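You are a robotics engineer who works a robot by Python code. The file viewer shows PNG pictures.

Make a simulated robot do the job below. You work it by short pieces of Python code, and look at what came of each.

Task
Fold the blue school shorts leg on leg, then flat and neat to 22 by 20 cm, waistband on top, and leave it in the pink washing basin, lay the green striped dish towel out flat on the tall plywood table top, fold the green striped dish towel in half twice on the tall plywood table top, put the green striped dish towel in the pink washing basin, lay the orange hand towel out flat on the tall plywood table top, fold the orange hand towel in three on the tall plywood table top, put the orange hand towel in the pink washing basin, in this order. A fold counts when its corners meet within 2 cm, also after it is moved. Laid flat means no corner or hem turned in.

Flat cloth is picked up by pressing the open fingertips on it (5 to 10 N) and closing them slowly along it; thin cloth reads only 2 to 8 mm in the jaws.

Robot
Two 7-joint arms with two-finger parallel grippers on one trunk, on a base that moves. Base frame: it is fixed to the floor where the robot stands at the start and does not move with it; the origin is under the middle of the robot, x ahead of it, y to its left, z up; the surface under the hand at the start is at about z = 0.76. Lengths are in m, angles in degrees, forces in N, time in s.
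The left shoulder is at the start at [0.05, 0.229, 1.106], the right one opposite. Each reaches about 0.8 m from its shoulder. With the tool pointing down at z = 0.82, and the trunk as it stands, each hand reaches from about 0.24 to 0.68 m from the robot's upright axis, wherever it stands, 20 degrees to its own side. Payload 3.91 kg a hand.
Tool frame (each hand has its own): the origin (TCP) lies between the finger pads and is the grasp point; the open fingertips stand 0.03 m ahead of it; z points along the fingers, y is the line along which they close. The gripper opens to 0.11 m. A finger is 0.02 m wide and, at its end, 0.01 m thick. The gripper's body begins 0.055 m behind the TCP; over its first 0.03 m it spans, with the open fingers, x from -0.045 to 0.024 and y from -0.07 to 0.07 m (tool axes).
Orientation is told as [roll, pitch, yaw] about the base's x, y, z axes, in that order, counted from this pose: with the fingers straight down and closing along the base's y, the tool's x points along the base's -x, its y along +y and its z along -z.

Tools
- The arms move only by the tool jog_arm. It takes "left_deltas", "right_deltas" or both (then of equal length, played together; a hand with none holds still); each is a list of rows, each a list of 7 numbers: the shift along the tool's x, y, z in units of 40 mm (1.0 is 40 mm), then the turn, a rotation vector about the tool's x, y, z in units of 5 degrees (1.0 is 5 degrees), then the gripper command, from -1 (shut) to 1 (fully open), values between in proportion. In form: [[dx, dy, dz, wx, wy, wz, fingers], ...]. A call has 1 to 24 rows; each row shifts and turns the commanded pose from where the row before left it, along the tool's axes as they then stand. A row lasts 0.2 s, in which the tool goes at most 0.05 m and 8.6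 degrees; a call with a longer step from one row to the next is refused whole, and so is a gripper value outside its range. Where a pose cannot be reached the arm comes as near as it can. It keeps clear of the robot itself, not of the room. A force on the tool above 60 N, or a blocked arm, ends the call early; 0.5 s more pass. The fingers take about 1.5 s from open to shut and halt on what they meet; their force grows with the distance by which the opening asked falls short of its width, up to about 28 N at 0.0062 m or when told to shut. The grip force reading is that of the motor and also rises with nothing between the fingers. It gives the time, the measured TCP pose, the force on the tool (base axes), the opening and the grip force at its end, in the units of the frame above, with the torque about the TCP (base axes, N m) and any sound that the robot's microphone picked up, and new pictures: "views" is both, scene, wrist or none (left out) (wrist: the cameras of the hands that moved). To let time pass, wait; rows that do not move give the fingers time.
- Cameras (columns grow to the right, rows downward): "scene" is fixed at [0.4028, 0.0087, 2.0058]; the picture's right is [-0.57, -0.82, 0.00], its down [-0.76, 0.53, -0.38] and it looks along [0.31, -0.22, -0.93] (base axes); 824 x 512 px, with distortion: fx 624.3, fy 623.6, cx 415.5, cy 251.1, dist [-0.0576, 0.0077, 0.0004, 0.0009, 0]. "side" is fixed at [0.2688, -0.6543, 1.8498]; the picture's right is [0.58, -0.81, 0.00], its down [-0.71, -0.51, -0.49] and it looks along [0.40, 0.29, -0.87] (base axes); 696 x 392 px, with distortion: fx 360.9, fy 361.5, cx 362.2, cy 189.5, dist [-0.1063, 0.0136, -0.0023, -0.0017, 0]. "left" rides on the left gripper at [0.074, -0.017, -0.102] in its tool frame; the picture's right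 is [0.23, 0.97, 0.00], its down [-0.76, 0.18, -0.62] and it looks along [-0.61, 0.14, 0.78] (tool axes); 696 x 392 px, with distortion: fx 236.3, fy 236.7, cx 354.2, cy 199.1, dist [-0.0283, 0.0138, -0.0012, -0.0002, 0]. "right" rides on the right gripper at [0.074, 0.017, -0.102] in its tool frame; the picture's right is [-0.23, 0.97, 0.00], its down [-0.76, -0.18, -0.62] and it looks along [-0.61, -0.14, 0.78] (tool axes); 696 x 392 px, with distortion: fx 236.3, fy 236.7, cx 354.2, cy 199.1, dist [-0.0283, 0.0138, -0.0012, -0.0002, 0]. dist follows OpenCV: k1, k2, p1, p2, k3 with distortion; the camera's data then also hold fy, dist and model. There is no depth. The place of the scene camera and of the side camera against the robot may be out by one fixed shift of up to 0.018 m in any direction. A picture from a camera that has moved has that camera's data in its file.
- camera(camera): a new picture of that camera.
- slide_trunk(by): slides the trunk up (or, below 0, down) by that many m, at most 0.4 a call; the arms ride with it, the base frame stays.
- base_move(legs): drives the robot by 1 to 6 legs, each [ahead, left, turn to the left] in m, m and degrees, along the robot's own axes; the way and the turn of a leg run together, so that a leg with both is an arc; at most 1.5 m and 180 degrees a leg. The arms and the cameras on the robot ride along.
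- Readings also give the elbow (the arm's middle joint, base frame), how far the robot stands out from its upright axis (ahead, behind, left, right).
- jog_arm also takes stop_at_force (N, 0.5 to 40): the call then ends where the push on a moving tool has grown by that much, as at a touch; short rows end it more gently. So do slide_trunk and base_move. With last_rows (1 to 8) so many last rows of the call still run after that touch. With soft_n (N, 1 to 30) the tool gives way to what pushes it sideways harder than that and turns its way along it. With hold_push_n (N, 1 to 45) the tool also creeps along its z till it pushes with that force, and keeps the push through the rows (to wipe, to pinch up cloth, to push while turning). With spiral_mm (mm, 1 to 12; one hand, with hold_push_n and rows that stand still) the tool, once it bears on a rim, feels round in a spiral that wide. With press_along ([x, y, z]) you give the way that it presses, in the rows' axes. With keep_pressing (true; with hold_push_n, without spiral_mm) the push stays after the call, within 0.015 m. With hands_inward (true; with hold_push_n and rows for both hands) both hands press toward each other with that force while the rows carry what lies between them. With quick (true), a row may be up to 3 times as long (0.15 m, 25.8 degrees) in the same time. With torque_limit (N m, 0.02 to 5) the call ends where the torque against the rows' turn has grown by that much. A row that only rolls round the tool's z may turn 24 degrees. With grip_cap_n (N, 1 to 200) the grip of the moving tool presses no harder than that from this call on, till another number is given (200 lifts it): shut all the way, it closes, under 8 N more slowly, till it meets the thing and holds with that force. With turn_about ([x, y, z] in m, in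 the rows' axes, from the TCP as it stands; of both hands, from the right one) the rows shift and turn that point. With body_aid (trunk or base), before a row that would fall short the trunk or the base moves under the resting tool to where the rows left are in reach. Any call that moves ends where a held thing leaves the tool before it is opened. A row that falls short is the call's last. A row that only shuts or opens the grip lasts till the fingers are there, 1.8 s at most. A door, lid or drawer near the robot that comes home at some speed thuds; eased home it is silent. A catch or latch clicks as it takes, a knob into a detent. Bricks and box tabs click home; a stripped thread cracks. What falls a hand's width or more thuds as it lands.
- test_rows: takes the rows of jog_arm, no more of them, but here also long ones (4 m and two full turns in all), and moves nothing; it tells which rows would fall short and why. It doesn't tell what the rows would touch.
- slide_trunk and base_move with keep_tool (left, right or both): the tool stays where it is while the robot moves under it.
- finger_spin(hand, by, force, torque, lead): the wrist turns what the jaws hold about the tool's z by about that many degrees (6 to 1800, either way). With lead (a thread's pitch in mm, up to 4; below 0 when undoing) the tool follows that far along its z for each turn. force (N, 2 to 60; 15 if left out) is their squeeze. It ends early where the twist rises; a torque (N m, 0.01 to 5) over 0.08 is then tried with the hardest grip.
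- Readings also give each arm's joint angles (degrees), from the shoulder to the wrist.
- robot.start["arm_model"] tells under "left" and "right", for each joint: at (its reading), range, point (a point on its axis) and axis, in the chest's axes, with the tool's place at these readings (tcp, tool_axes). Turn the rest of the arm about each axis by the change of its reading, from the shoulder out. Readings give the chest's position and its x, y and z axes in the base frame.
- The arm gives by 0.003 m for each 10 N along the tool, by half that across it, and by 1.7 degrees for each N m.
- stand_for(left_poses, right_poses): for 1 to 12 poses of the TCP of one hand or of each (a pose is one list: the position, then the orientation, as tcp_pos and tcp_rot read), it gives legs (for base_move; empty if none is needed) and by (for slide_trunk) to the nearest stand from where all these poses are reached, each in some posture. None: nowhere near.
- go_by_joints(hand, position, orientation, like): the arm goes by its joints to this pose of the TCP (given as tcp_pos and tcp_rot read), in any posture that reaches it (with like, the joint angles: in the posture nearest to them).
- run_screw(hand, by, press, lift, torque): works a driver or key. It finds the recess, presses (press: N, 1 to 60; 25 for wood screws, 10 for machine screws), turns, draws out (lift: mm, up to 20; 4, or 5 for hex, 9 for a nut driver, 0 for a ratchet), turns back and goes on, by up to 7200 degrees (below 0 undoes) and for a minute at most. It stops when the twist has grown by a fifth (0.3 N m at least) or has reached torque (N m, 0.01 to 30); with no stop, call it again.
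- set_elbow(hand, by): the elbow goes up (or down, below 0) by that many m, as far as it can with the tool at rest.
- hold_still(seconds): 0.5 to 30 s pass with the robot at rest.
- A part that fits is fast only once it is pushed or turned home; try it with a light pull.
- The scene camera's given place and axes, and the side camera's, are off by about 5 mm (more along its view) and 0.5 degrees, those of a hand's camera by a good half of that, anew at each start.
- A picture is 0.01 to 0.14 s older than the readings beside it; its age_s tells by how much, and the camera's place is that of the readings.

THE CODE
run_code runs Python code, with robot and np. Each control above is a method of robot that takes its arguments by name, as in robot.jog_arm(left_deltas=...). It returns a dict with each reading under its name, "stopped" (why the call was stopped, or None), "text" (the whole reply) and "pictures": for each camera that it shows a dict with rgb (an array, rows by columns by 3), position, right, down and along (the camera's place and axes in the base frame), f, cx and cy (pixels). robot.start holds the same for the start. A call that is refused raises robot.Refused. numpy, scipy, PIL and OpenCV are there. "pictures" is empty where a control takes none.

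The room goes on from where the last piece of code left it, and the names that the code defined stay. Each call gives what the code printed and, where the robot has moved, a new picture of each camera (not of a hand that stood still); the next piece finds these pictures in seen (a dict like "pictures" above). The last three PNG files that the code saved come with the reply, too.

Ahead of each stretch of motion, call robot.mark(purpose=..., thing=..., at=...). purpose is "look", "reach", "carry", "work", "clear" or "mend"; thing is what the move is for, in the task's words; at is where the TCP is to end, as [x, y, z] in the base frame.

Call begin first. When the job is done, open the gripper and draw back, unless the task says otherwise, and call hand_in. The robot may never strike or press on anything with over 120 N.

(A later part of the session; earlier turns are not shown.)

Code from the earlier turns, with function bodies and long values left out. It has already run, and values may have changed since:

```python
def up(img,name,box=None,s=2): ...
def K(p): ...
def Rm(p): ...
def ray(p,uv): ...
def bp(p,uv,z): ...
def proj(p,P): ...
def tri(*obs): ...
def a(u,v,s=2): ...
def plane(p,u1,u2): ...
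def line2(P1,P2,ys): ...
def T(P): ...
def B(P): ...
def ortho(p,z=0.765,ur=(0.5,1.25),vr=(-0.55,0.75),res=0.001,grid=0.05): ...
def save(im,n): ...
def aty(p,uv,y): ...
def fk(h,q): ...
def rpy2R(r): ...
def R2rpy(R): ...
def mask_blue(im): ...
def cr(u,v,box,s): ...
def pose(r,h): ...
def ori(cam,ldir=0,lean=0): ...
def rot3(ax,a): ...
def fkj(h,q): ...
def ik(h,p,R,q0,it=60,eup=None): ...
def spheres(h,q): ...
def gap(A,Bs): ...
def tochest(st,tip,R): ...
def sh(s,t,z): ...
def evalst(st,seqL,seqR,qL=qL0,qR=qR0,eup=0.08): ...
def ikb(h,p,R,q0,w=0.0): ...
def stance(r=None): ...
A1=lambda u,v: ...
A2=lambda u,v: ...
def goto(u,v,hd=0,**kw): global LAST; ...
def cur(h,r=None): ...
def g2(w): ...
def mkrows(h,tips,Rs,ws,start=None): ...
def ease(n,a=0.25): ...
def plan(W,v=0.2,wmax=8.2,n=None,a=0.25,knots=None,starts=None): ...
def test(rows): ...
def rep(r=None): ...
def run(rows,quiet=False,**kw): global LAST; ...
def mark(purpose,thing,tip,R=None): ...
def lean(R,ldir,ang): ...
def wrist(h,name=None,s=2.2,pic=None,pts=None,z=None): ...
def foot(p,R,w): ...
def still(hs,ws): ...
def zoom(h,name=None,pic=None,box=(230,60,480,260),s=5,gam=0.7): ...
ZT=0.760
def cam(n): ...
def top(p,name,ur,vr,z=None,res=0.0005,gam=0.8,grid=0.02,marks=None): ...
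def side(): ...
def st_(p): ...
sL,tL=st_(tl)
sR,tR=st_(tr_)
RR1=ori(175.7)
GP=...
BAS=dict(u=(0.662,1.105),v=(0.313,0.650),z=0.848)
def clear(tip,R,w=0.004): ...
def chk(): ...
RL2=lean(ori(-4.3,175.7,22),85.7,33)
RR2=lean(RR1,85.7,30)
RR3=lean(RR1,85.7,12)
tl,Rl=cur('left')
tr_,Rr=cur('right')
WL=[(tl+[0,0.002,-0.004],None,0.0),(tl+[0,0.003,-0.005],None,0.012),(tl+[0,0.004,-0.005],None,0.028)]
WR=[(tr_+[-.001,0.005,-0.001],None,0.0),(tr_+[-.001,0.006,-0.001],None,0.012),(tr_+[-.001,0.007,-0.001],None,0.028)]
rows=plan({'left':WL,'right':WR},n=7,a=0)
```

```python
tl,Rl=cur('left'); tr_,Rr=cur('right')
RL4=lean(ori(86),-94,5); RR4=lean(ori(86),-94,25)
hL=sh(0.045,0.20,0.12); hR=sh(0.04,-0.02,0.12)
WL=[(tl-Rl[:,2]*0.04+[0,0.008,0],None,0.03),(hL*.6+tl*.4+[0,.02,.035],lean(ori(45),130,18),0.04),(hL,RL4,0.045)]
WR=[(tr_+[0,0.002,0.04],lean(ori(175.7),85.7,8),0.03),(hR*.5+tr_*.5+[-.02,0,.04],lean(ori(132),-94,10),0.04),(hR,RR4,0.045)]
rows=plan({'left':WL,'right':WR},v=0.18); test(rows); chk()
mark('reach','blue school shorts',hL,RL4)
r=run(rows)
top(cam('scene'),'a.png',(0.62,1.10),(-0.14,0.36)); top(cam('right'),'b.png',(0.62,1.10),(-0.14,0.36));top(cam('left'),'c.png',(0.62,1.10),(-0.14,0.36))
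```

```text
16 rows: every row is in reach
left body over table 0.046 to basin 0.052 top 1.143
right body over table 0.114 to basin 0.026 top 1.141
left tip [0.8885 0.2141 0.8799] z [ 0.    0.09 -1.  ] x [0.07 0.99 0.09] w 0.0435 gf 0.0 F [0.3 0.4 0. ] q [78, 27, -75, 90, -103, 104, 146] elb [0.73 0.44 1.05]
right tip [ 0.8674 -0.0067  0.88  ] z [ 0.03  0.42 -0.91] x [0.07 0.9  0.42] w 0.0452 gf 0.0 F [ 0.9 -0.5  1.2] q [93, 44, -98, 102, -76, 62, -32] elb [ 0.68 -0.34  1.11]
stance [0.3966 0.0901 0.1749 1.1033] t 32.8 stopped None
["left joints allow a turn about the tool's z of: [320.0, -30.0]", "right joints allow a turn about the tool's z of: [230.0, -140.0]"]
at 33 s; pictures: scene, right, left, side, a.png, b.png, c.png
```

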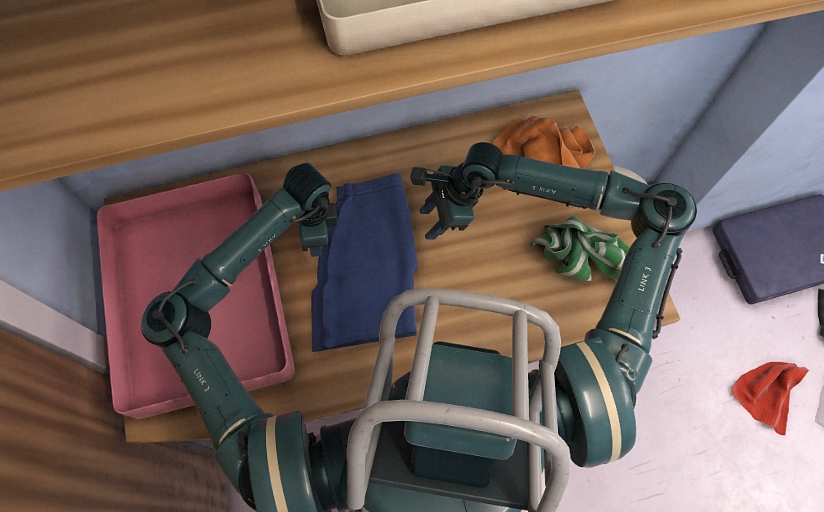

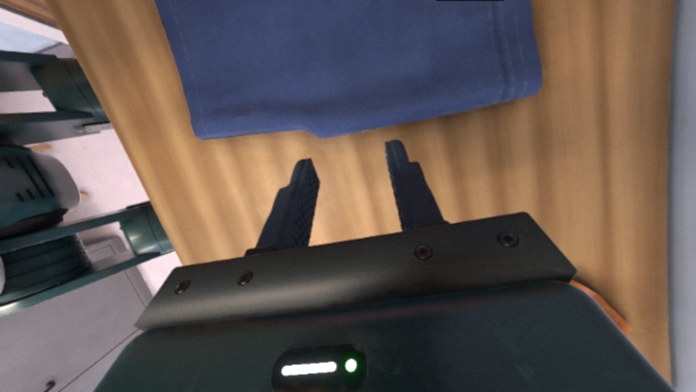

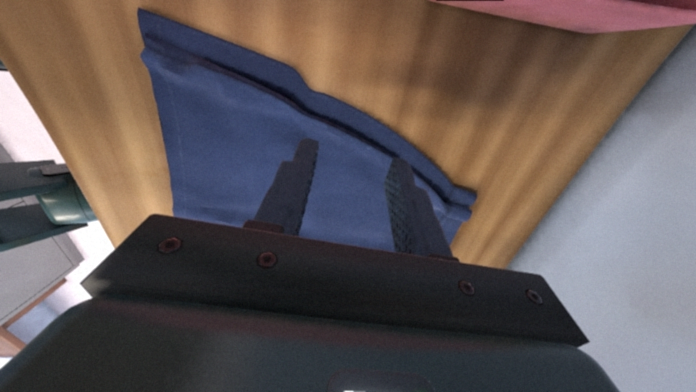

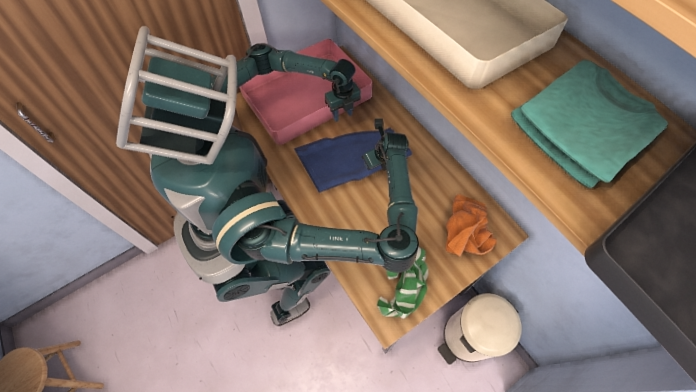

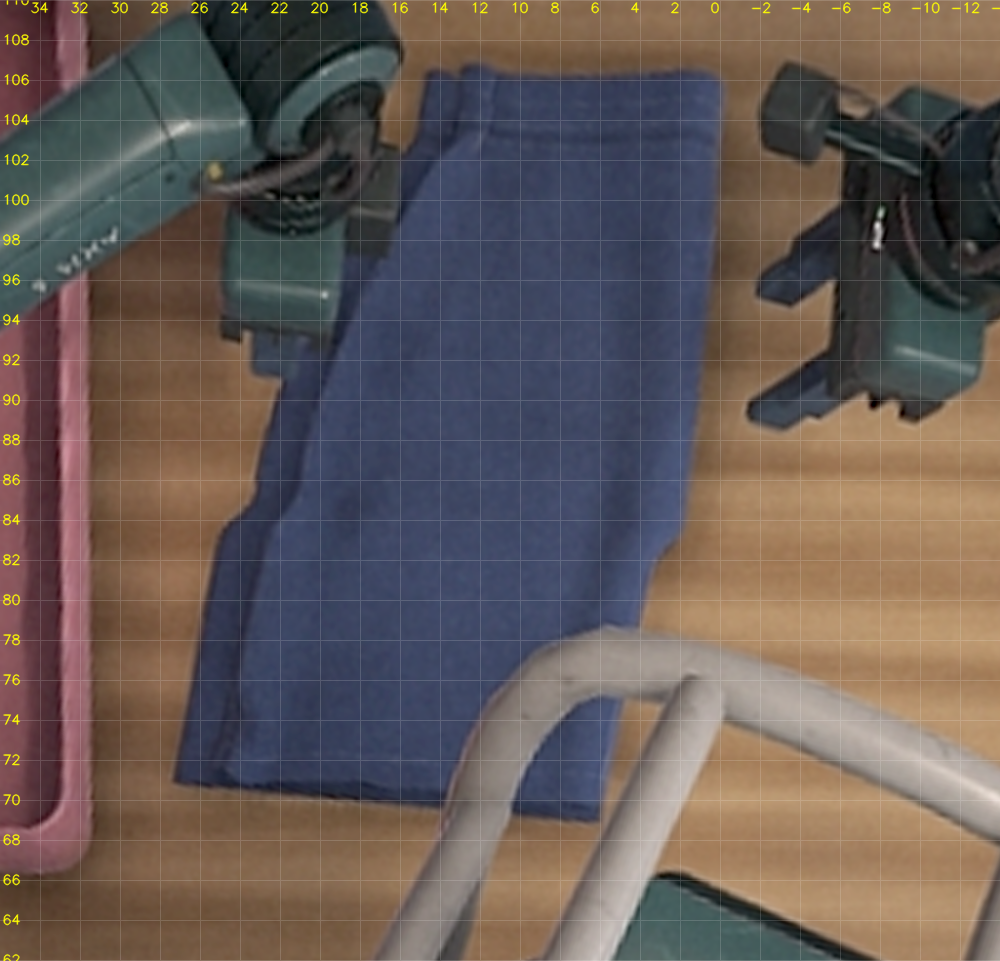

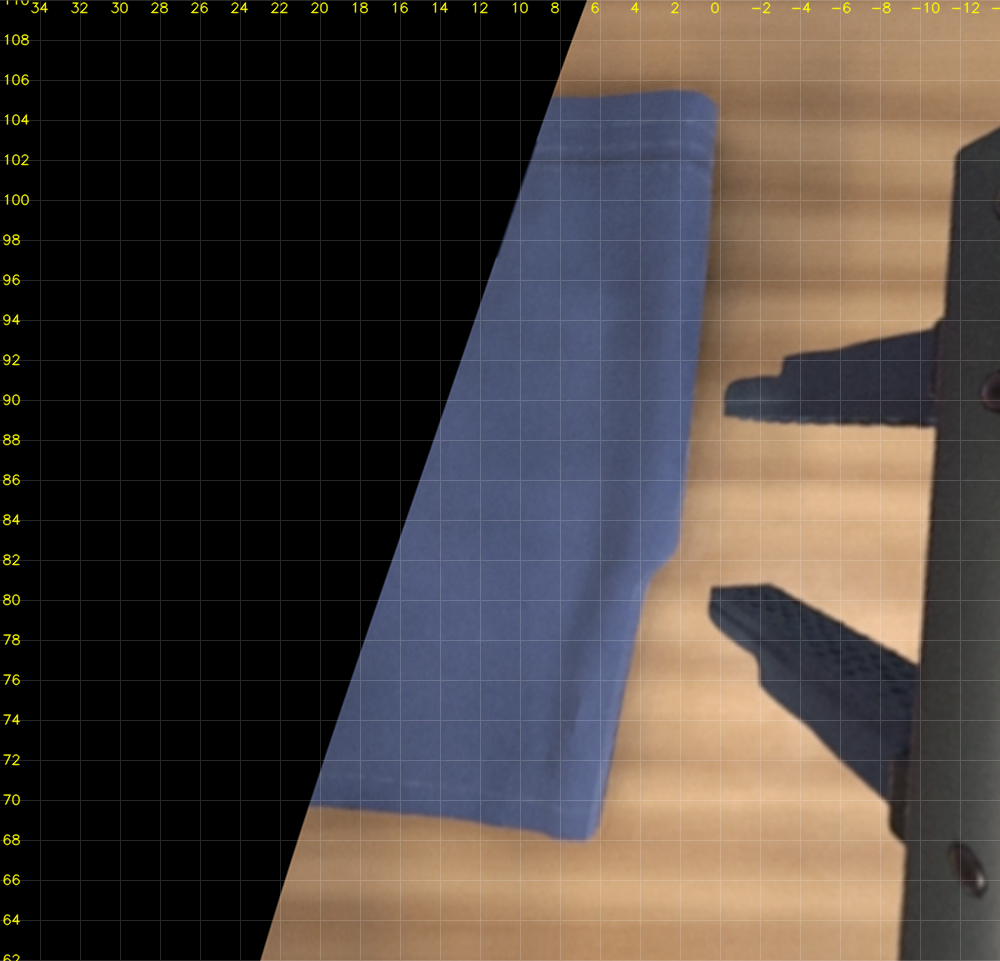

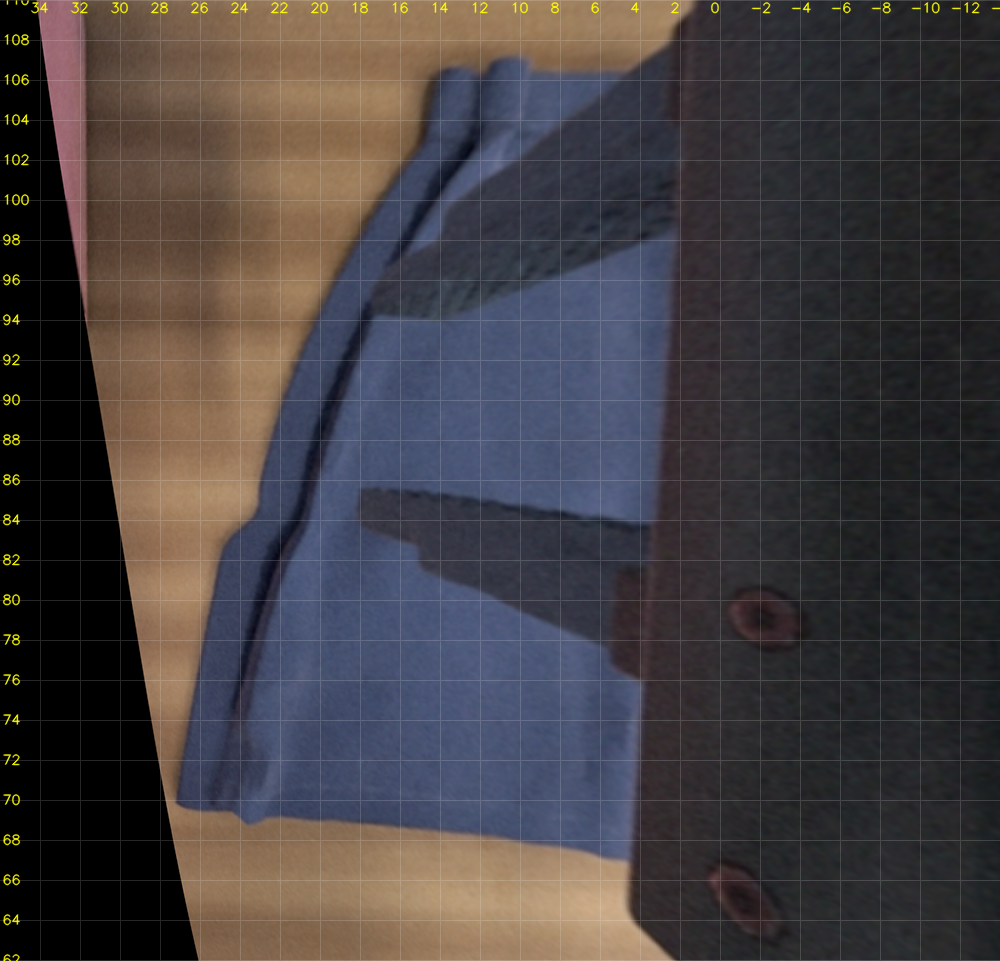

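```python
zoom('left',name='a.png',box=(110,0,330,160),s=6,gam=0.6); zoom('left',name='b.png',box=(290,80,510,260),s=6,gam=0.6)
up((255*(cam('scene')['rgb']/255.)**0.6).astype(np.uint8),'c.png',(290,160,440,365),6)
```

```text
at 33 s; pictures: a.png, b.png, c.png
```

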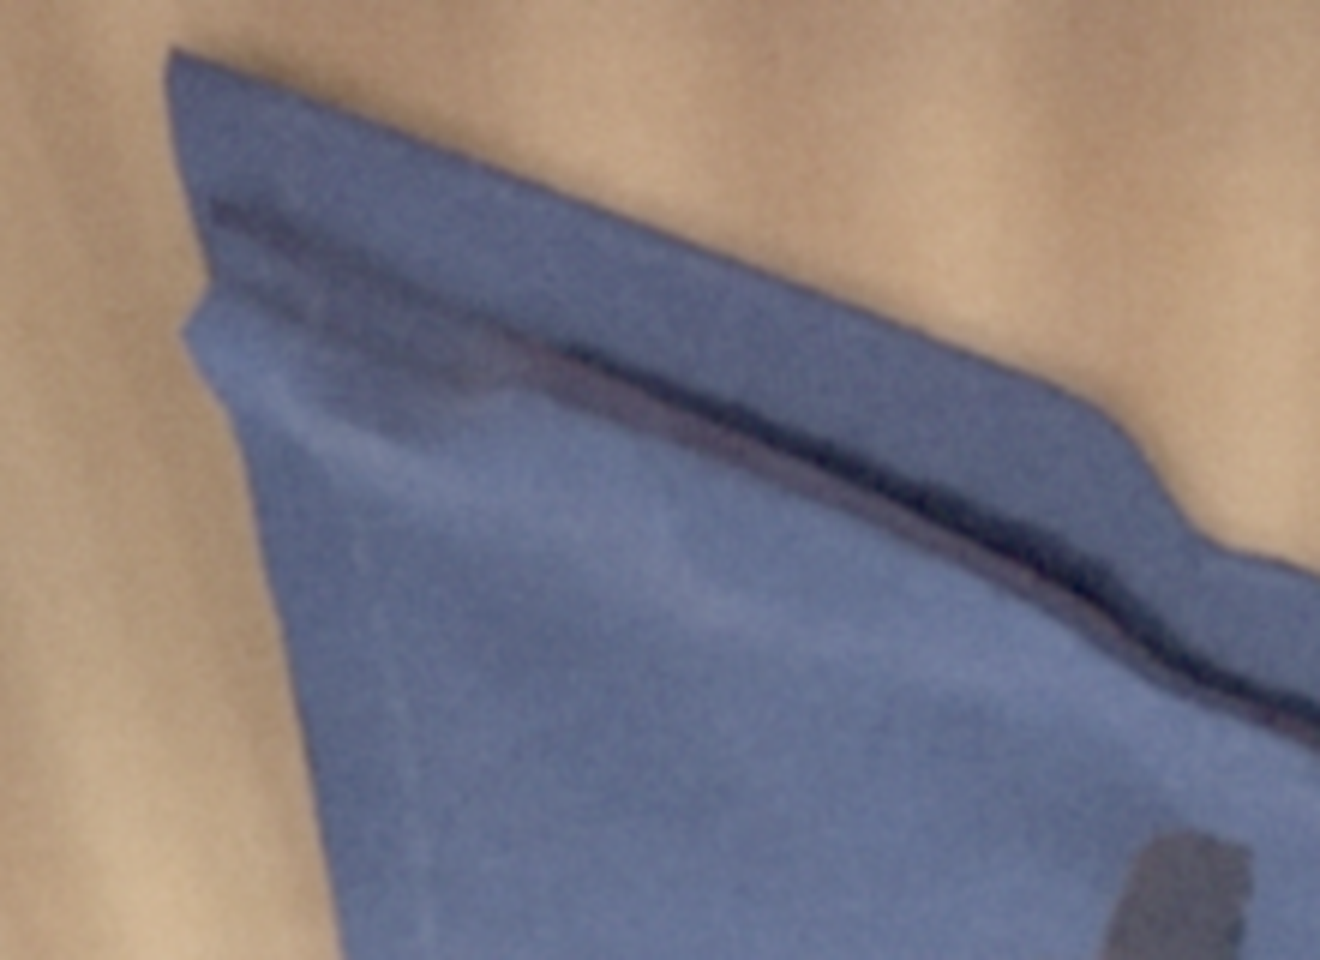

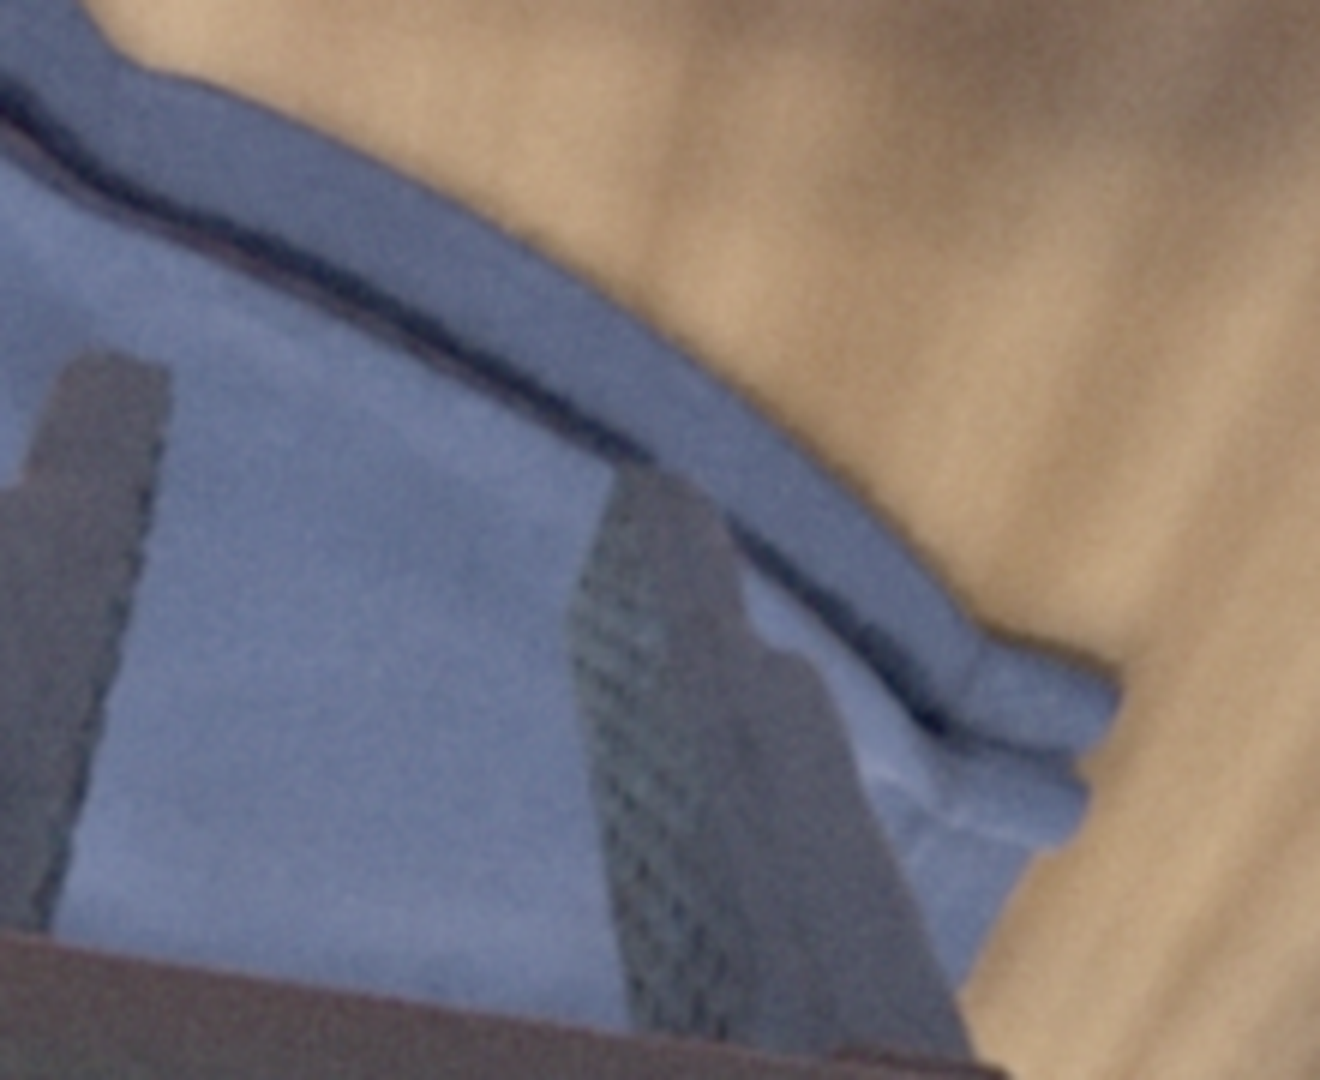

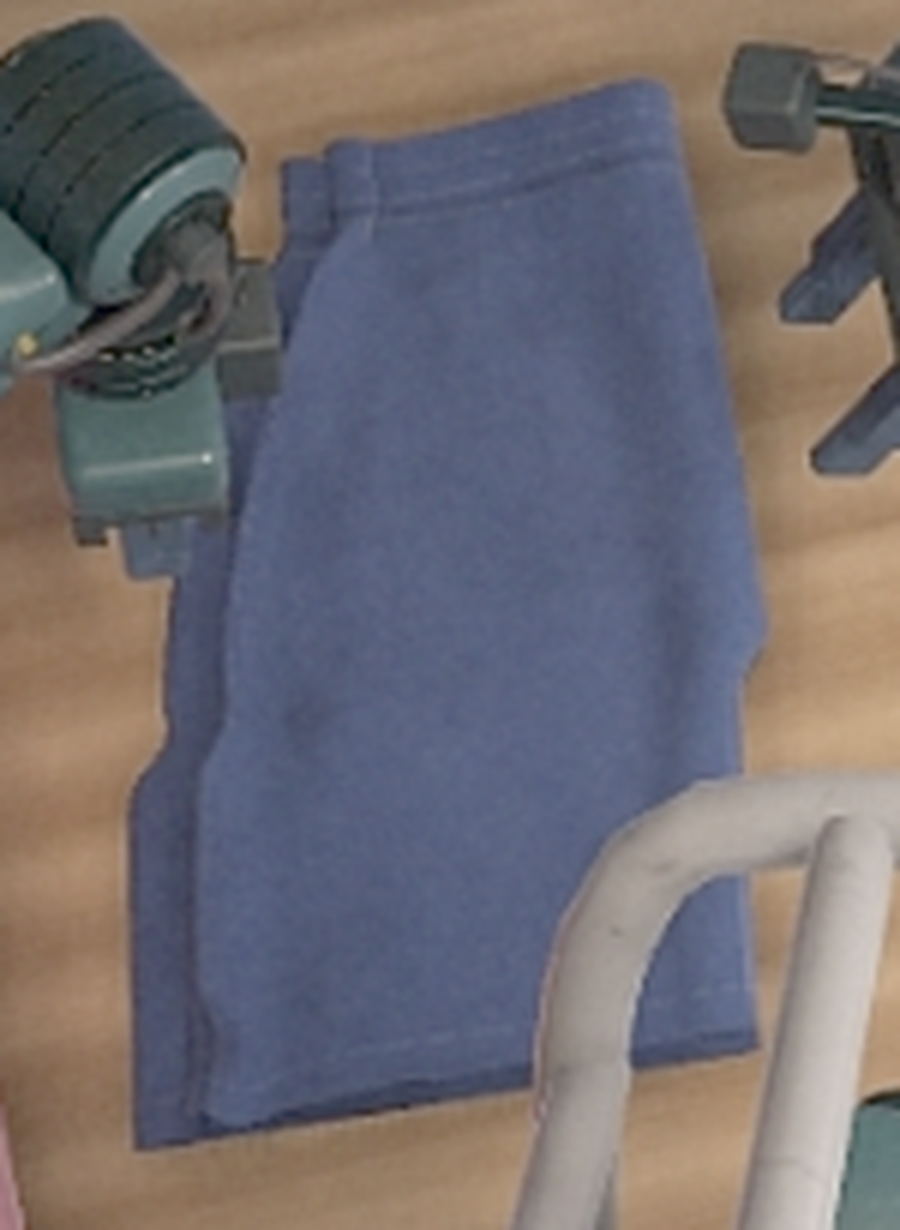

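```python
RL5=lean(ori(-4.3,175.7,26),85.7,5); RR5=ori(175.7)
hL=np.array([1.028,0.122,ZT+0.05]); hR=np.array([0.722,0.238,ZT+0.055])
tl,Rl=cur('left'); tr_,Rr=cur('right')
WL=[(tl*.45+hL*.55+[0,0.02,.025],lean(ori(40),170,14),0.035),(hL,RL5,0.03)]
WR=[(tr_*.5+hR*.5+[-.035,-.02,.03],lean(ori(132),-94,12),0.035),(hR,RR5,0.03)]
rows=plan({'left':WL,'right':WR},v=0.18); test(rows); chk()
mark('mend','blue school shorts',hL,RL5)
r=run(rows)
zoom('left',box=(230,50,480,230),s=5,gam=0.5);zoom('right',box=(130,40,480,260),s=4,gam=0.6)
```

```text
14 rows: every row is in reach
left body over table 0.1 to basin 0.091 top 1.143
right body over table 0.14 to basin 0.04 top 1.141
left tip [1.0276 0.1219 0.8105] z [ 0.43 -0.11 -0.89] x [ 0.9  -0.03  0.44] w 0.0296 gf 0.1 F [-0.8  1.   0.3] q [77, 14, -87, 69, -120, 66, 56] elb [0.74 0.38 1.04]
right tip [0.7206 0.238  0.8148] z [ 0.  0. -1.] x [-1.    0.07  0.  ] w 0.0309 gf 0.1 F [-0.2 -0.2  0.1] q [92, -12, -104, 87, -88, 76, -77] elb [ 0.75 -0.05  1.11]
stance [0.3966 0.0901 0.1749 1.1037] t 36.0 stopped None
["left joints allow a turn about the tool's z of: [230.0, -120.0]", "right joints allow a turn about the tool's z of: [250.0, -90.0]"]
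at 36 s; pictures: scene, right, left, side, left.png, right.png
```

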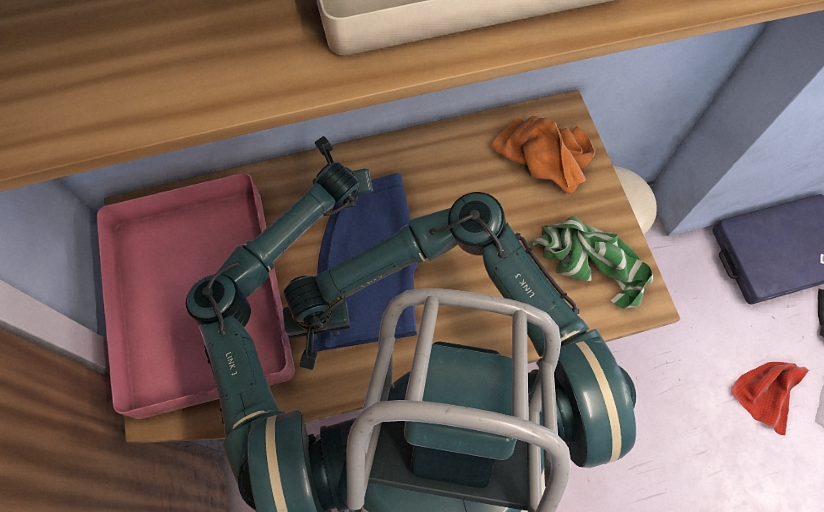

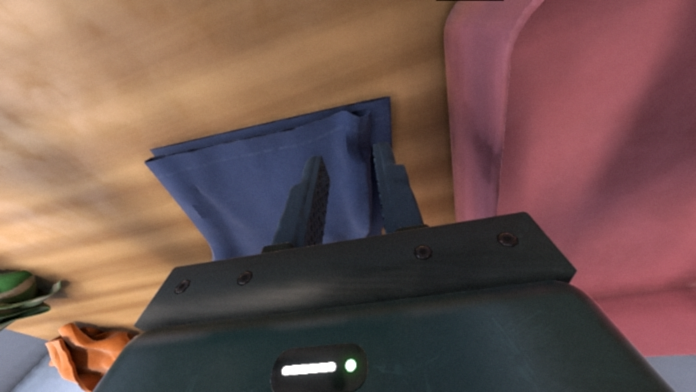

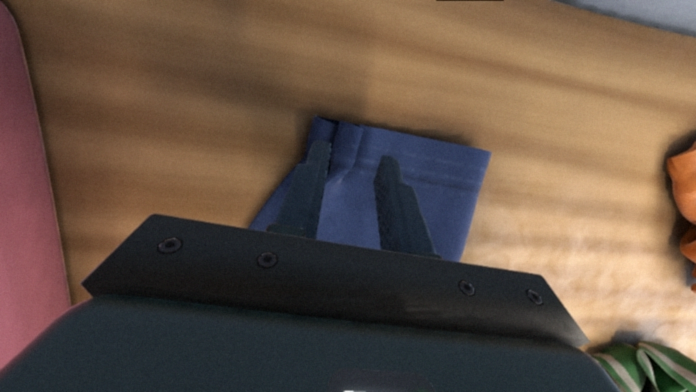

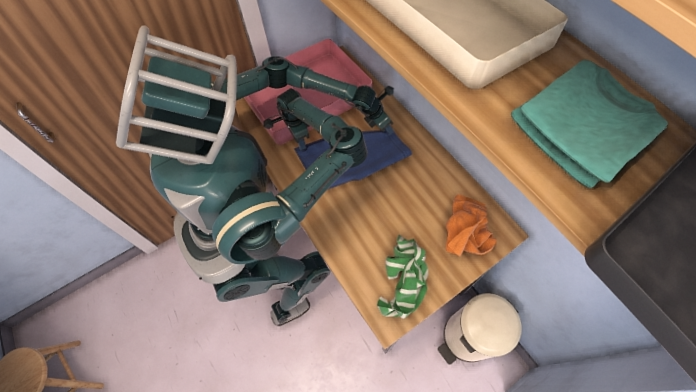

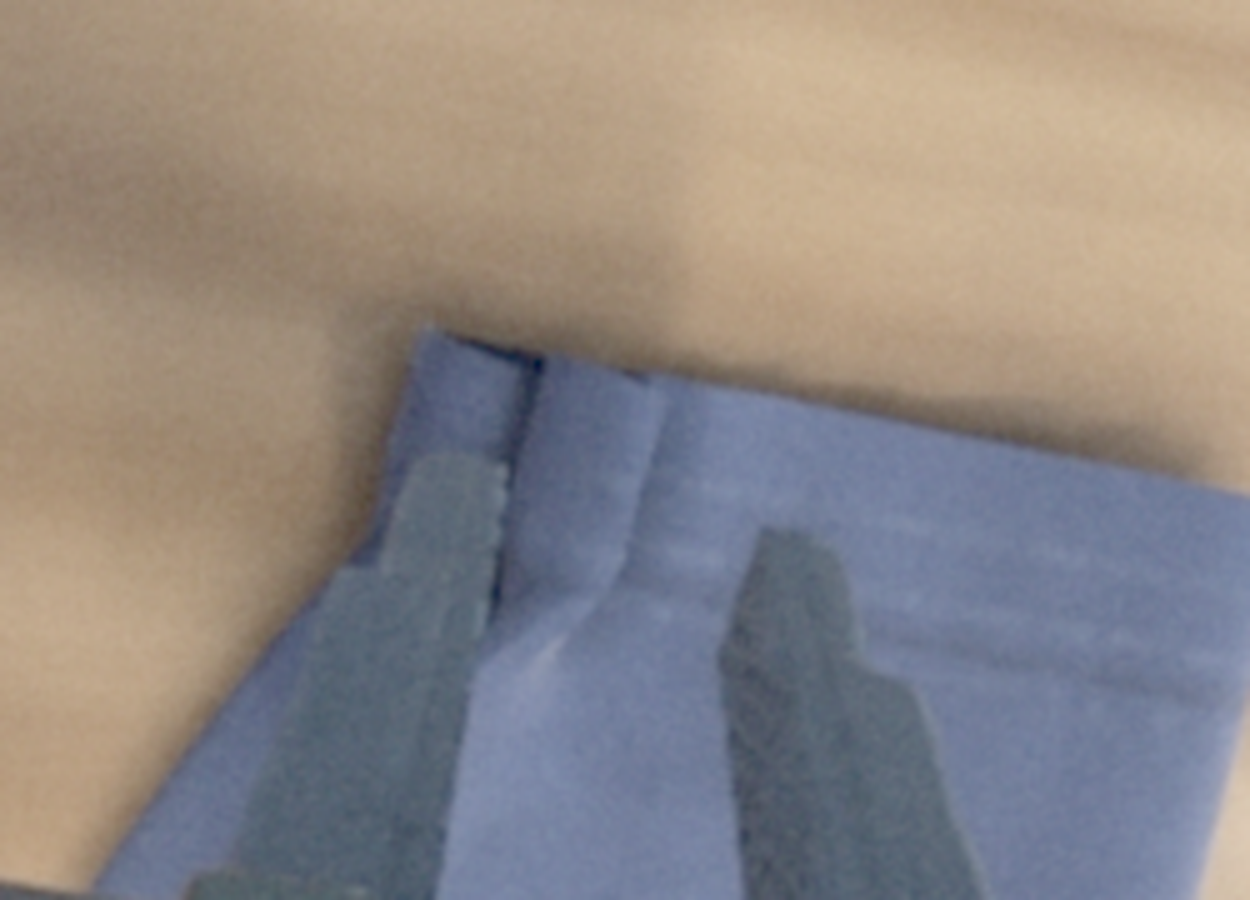

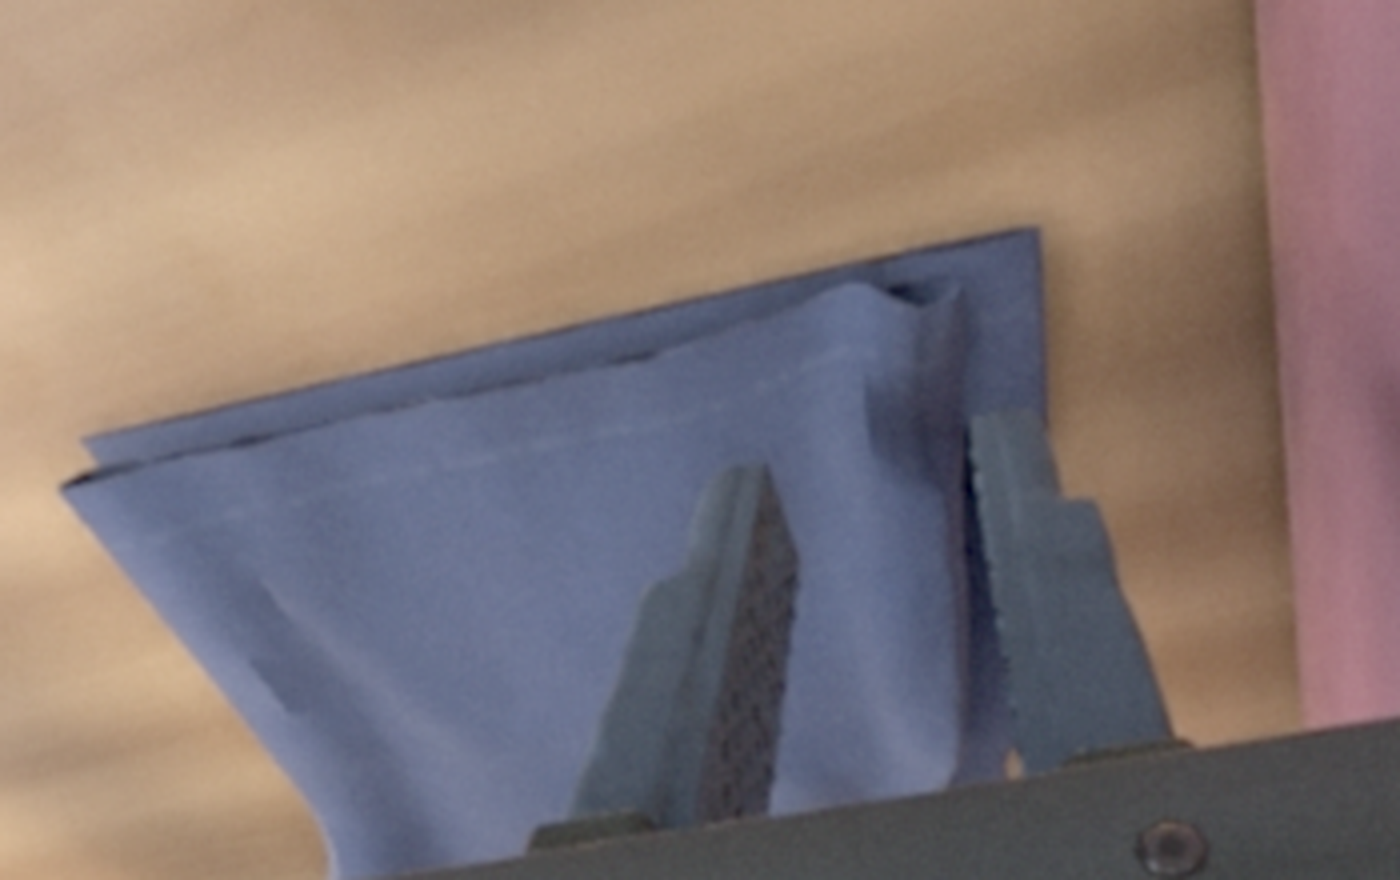

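```python
l=seen['left']; rr=seen['right']
ZL=lambda u,v: cr(u,v,(230,50),5); ZR=lambda u,v: cr(u,v,(130,40),4)
print('L bottom corner',T(bp(l,ZL(425,327),.768)),'roll edge',T(bp(l,ZL(545,360),.774)),'ridge top',T(bp(l,ZL(660,380),.780)),'ridge low',T(bp(l,ZL(618,570),.780)),'fold',T(bp(l,(490,153),.772)))
print('R bottom corner',T(bp(rr,ZR(1038,228),.761)),'top corner',T(bp(rr,ZR(962,287),.768)),'bump',T(bp(rr,ZR(860,285),.768)),'edge 3cm',T(bp(rr,ZR(968,400),.768)),'inner b',T(bp(rr,ZR(82,440),.760)),'inner t',T(bp(rr,ZR(60,488),.767)))
```

```text
L bottom corner [1.0571 0.1485 0.768 ] roll edge [1.0544 0.1304 0.774 ] ridge top [1.0535 0.1137 0.78  ] ridge low [1.0248 0.1164 0.78  ] fold [ 1.0477 -0.0082  0.772 ]
R bottom corner [0.7052 0.2705 0.761 ] top corner [0.7093 0.2542 0.768 ] bump [0.7032 0.236  0.768 ] edge 3cm [0.7316 0.2495 0.768 ] inner b [0.6859 0.0603 0.76  ] inner t [0.6923 0.0536 0.767 ]
at 36 s; pictures: none, as the robot has not moved
```

```python
RL6=ori(-4.3,175.7,26); RR6=lean(ori(175.7),-94,5)
gL=np.array([1.046,0.1135,0.776]); gR=np.array([0.726,0.242,0.7645])
rows=plan({'left':[(gL-RL6[:,2]*0.015,RL6,0.02),(gL,RL6,0.02)],'right':[(gR+[0,0,.018],RR6,0.028),(gR,RR6,0.028)]},v=0.06); chk()
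mark('mend','blue school shorts',gL,RL6)
r=run(rows,stop_at_force=4)
zoom('left',box=(230,50,480,230),s=5,gam=0.5);zoom('right',box=(230,50,480,230),s=5,gam=0.6)
```

```text
left body over table 0.073 to basin 0.114 top 1.059
right body over table 0.083 to basin 0.01 top 1.069
left tip [1.0463 0.113  0.7764] z [ 0.44 -0.04 -0.9 ] x [ 0.9  -0.06  0.44] w 0.0207 gf 0.0 F [-1.   1.6  0.9] q [75, 7, -89, 56, -122, 64, 53] elb [0.75 0.34 1.02]
right tip [0.7259 0.2414 0.7649] z [ 0.01  0.08 -1.  ] x [-1.    0.07 -0.  ] w 0.0279 gf 0.1 F [-0.1 -0.   0.5] q [86, -11, -108, 87, -94, 68, -77] elb [ 0.75 -0.06  1.08]
stance [0.3965 0.09   0.1749 1.1037] t 38.4 stopped None
["left joints allow a turn about the tool's z of: [230.0, -120.0]", "right joints allow a turn about the tool's z of: [250.0, -90.0]"]
at 38 s; pictures: scene, right, left, side, left.png, right.png
```

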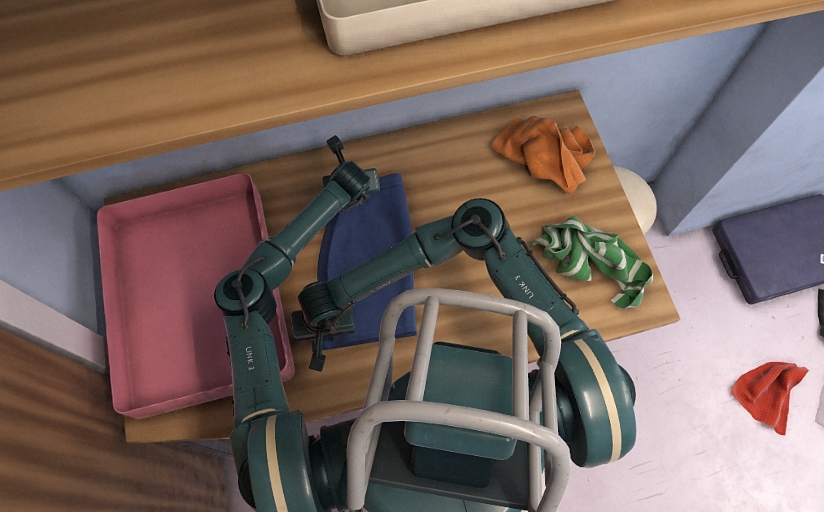

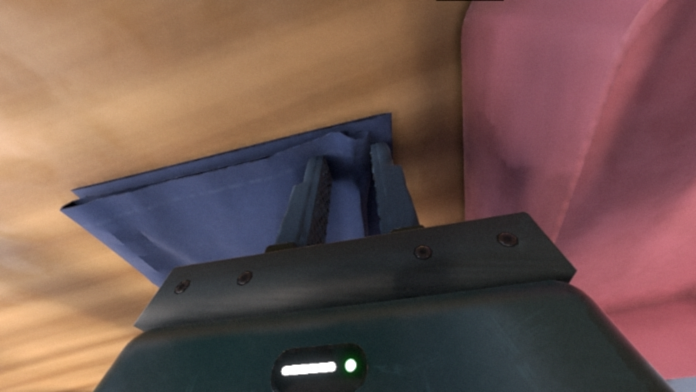

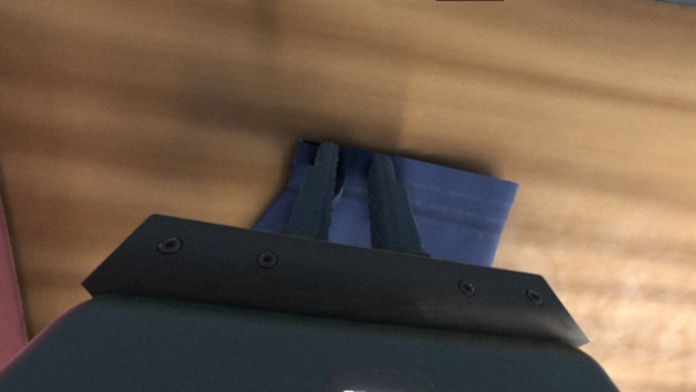

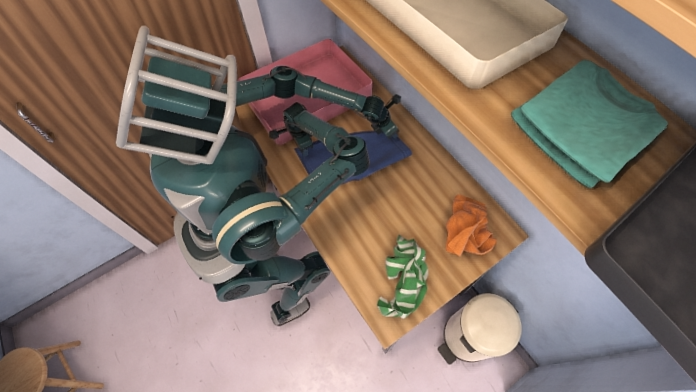

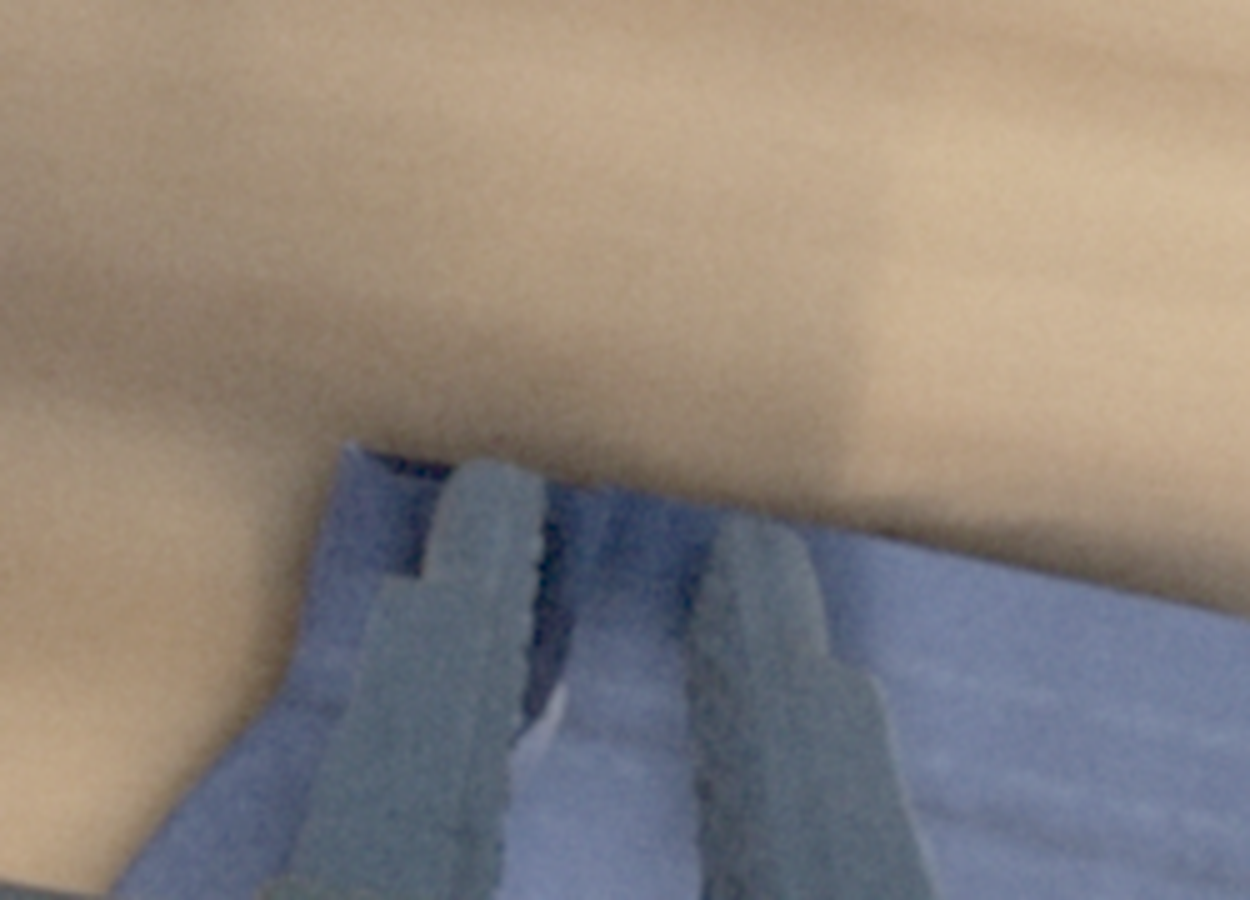

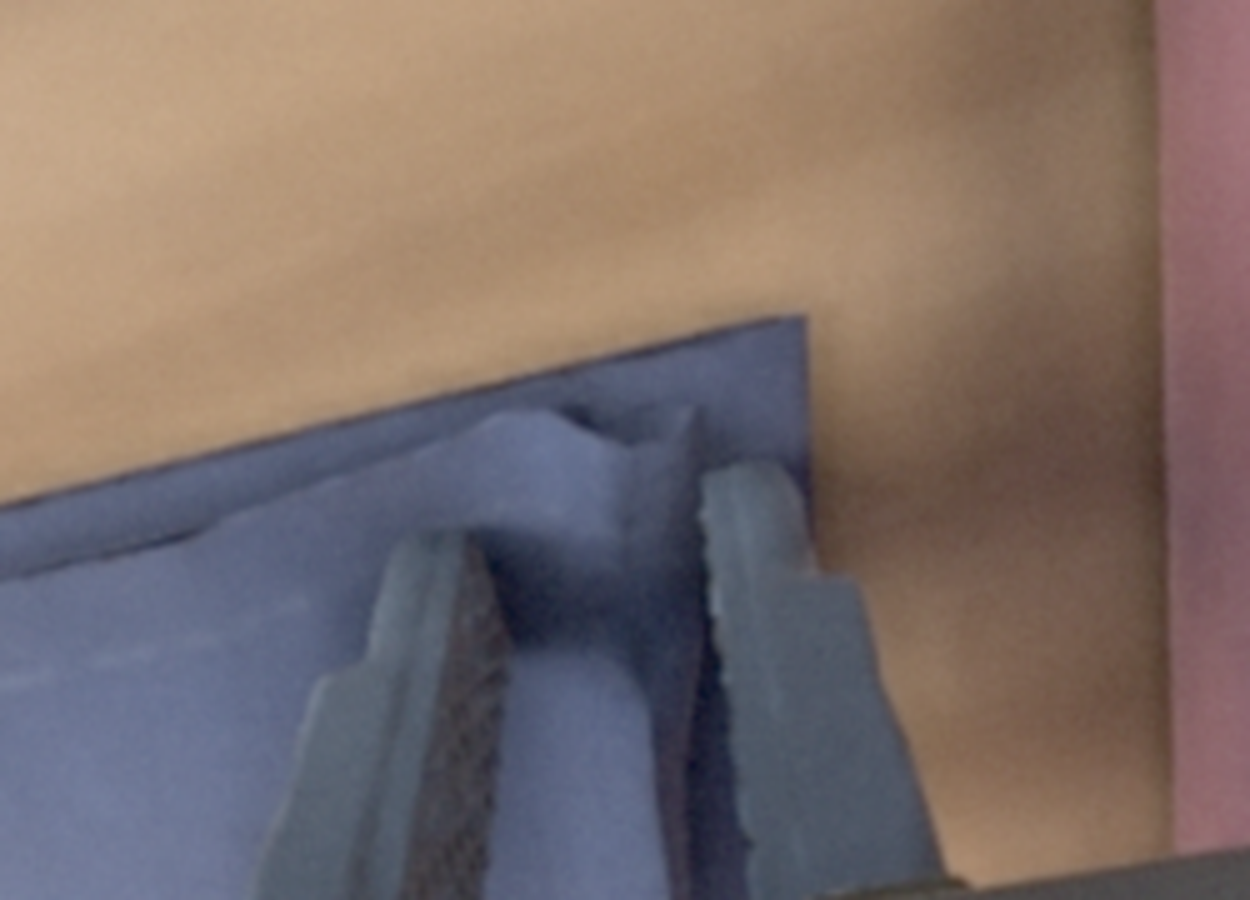

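```python
r=run({'left':[[0,0,0,0,0,0,g2(w)] for w in(.016,.012,.008,.004,0,0,0)],'right':[[0,0,0,0,0,0,g2(w)] for w in(.023,.018,.013,.008,0,0,0)]})
zoom('left',box=(230,50,480,230),s=5,gam=0.5);zoom('right',box=(230,50,480,230),s=5,gam=0.6)
```

```text
left tip [1.0464 0.1135 0.7763] z [ 0.44 -0.03 -0.9 ] x [ 0.9  -0.06  0.44] w 0.002 gf 28.2 F [-1.3  2.1  1.5] q [75, 6, -89, 56, -122, 64, 52] elb [0.75 0.34 1.02]
right tip [0.7256 0.2416 0.765 ] z [ 0.01  0.08 -1.  ] x [-1.    0.07 -0.  ] w 0.002 gf 23.7 F [0.4 0.3 1. ] q [86, -11, -108, 87, -94, 67, -77] elb [ 0.75 -0.06  1.08]
stance [0.3965 0.09   0.1749 1.1037] t 41.1 stopped None
["left joints allow a turn about the tool's z of: [230.0, -120.0]", "right joints allow a turn about the tool's z of: [250.0, -90.0]"]
at 43 s; pictures: scene, right, left, side, left.png, right.png
```

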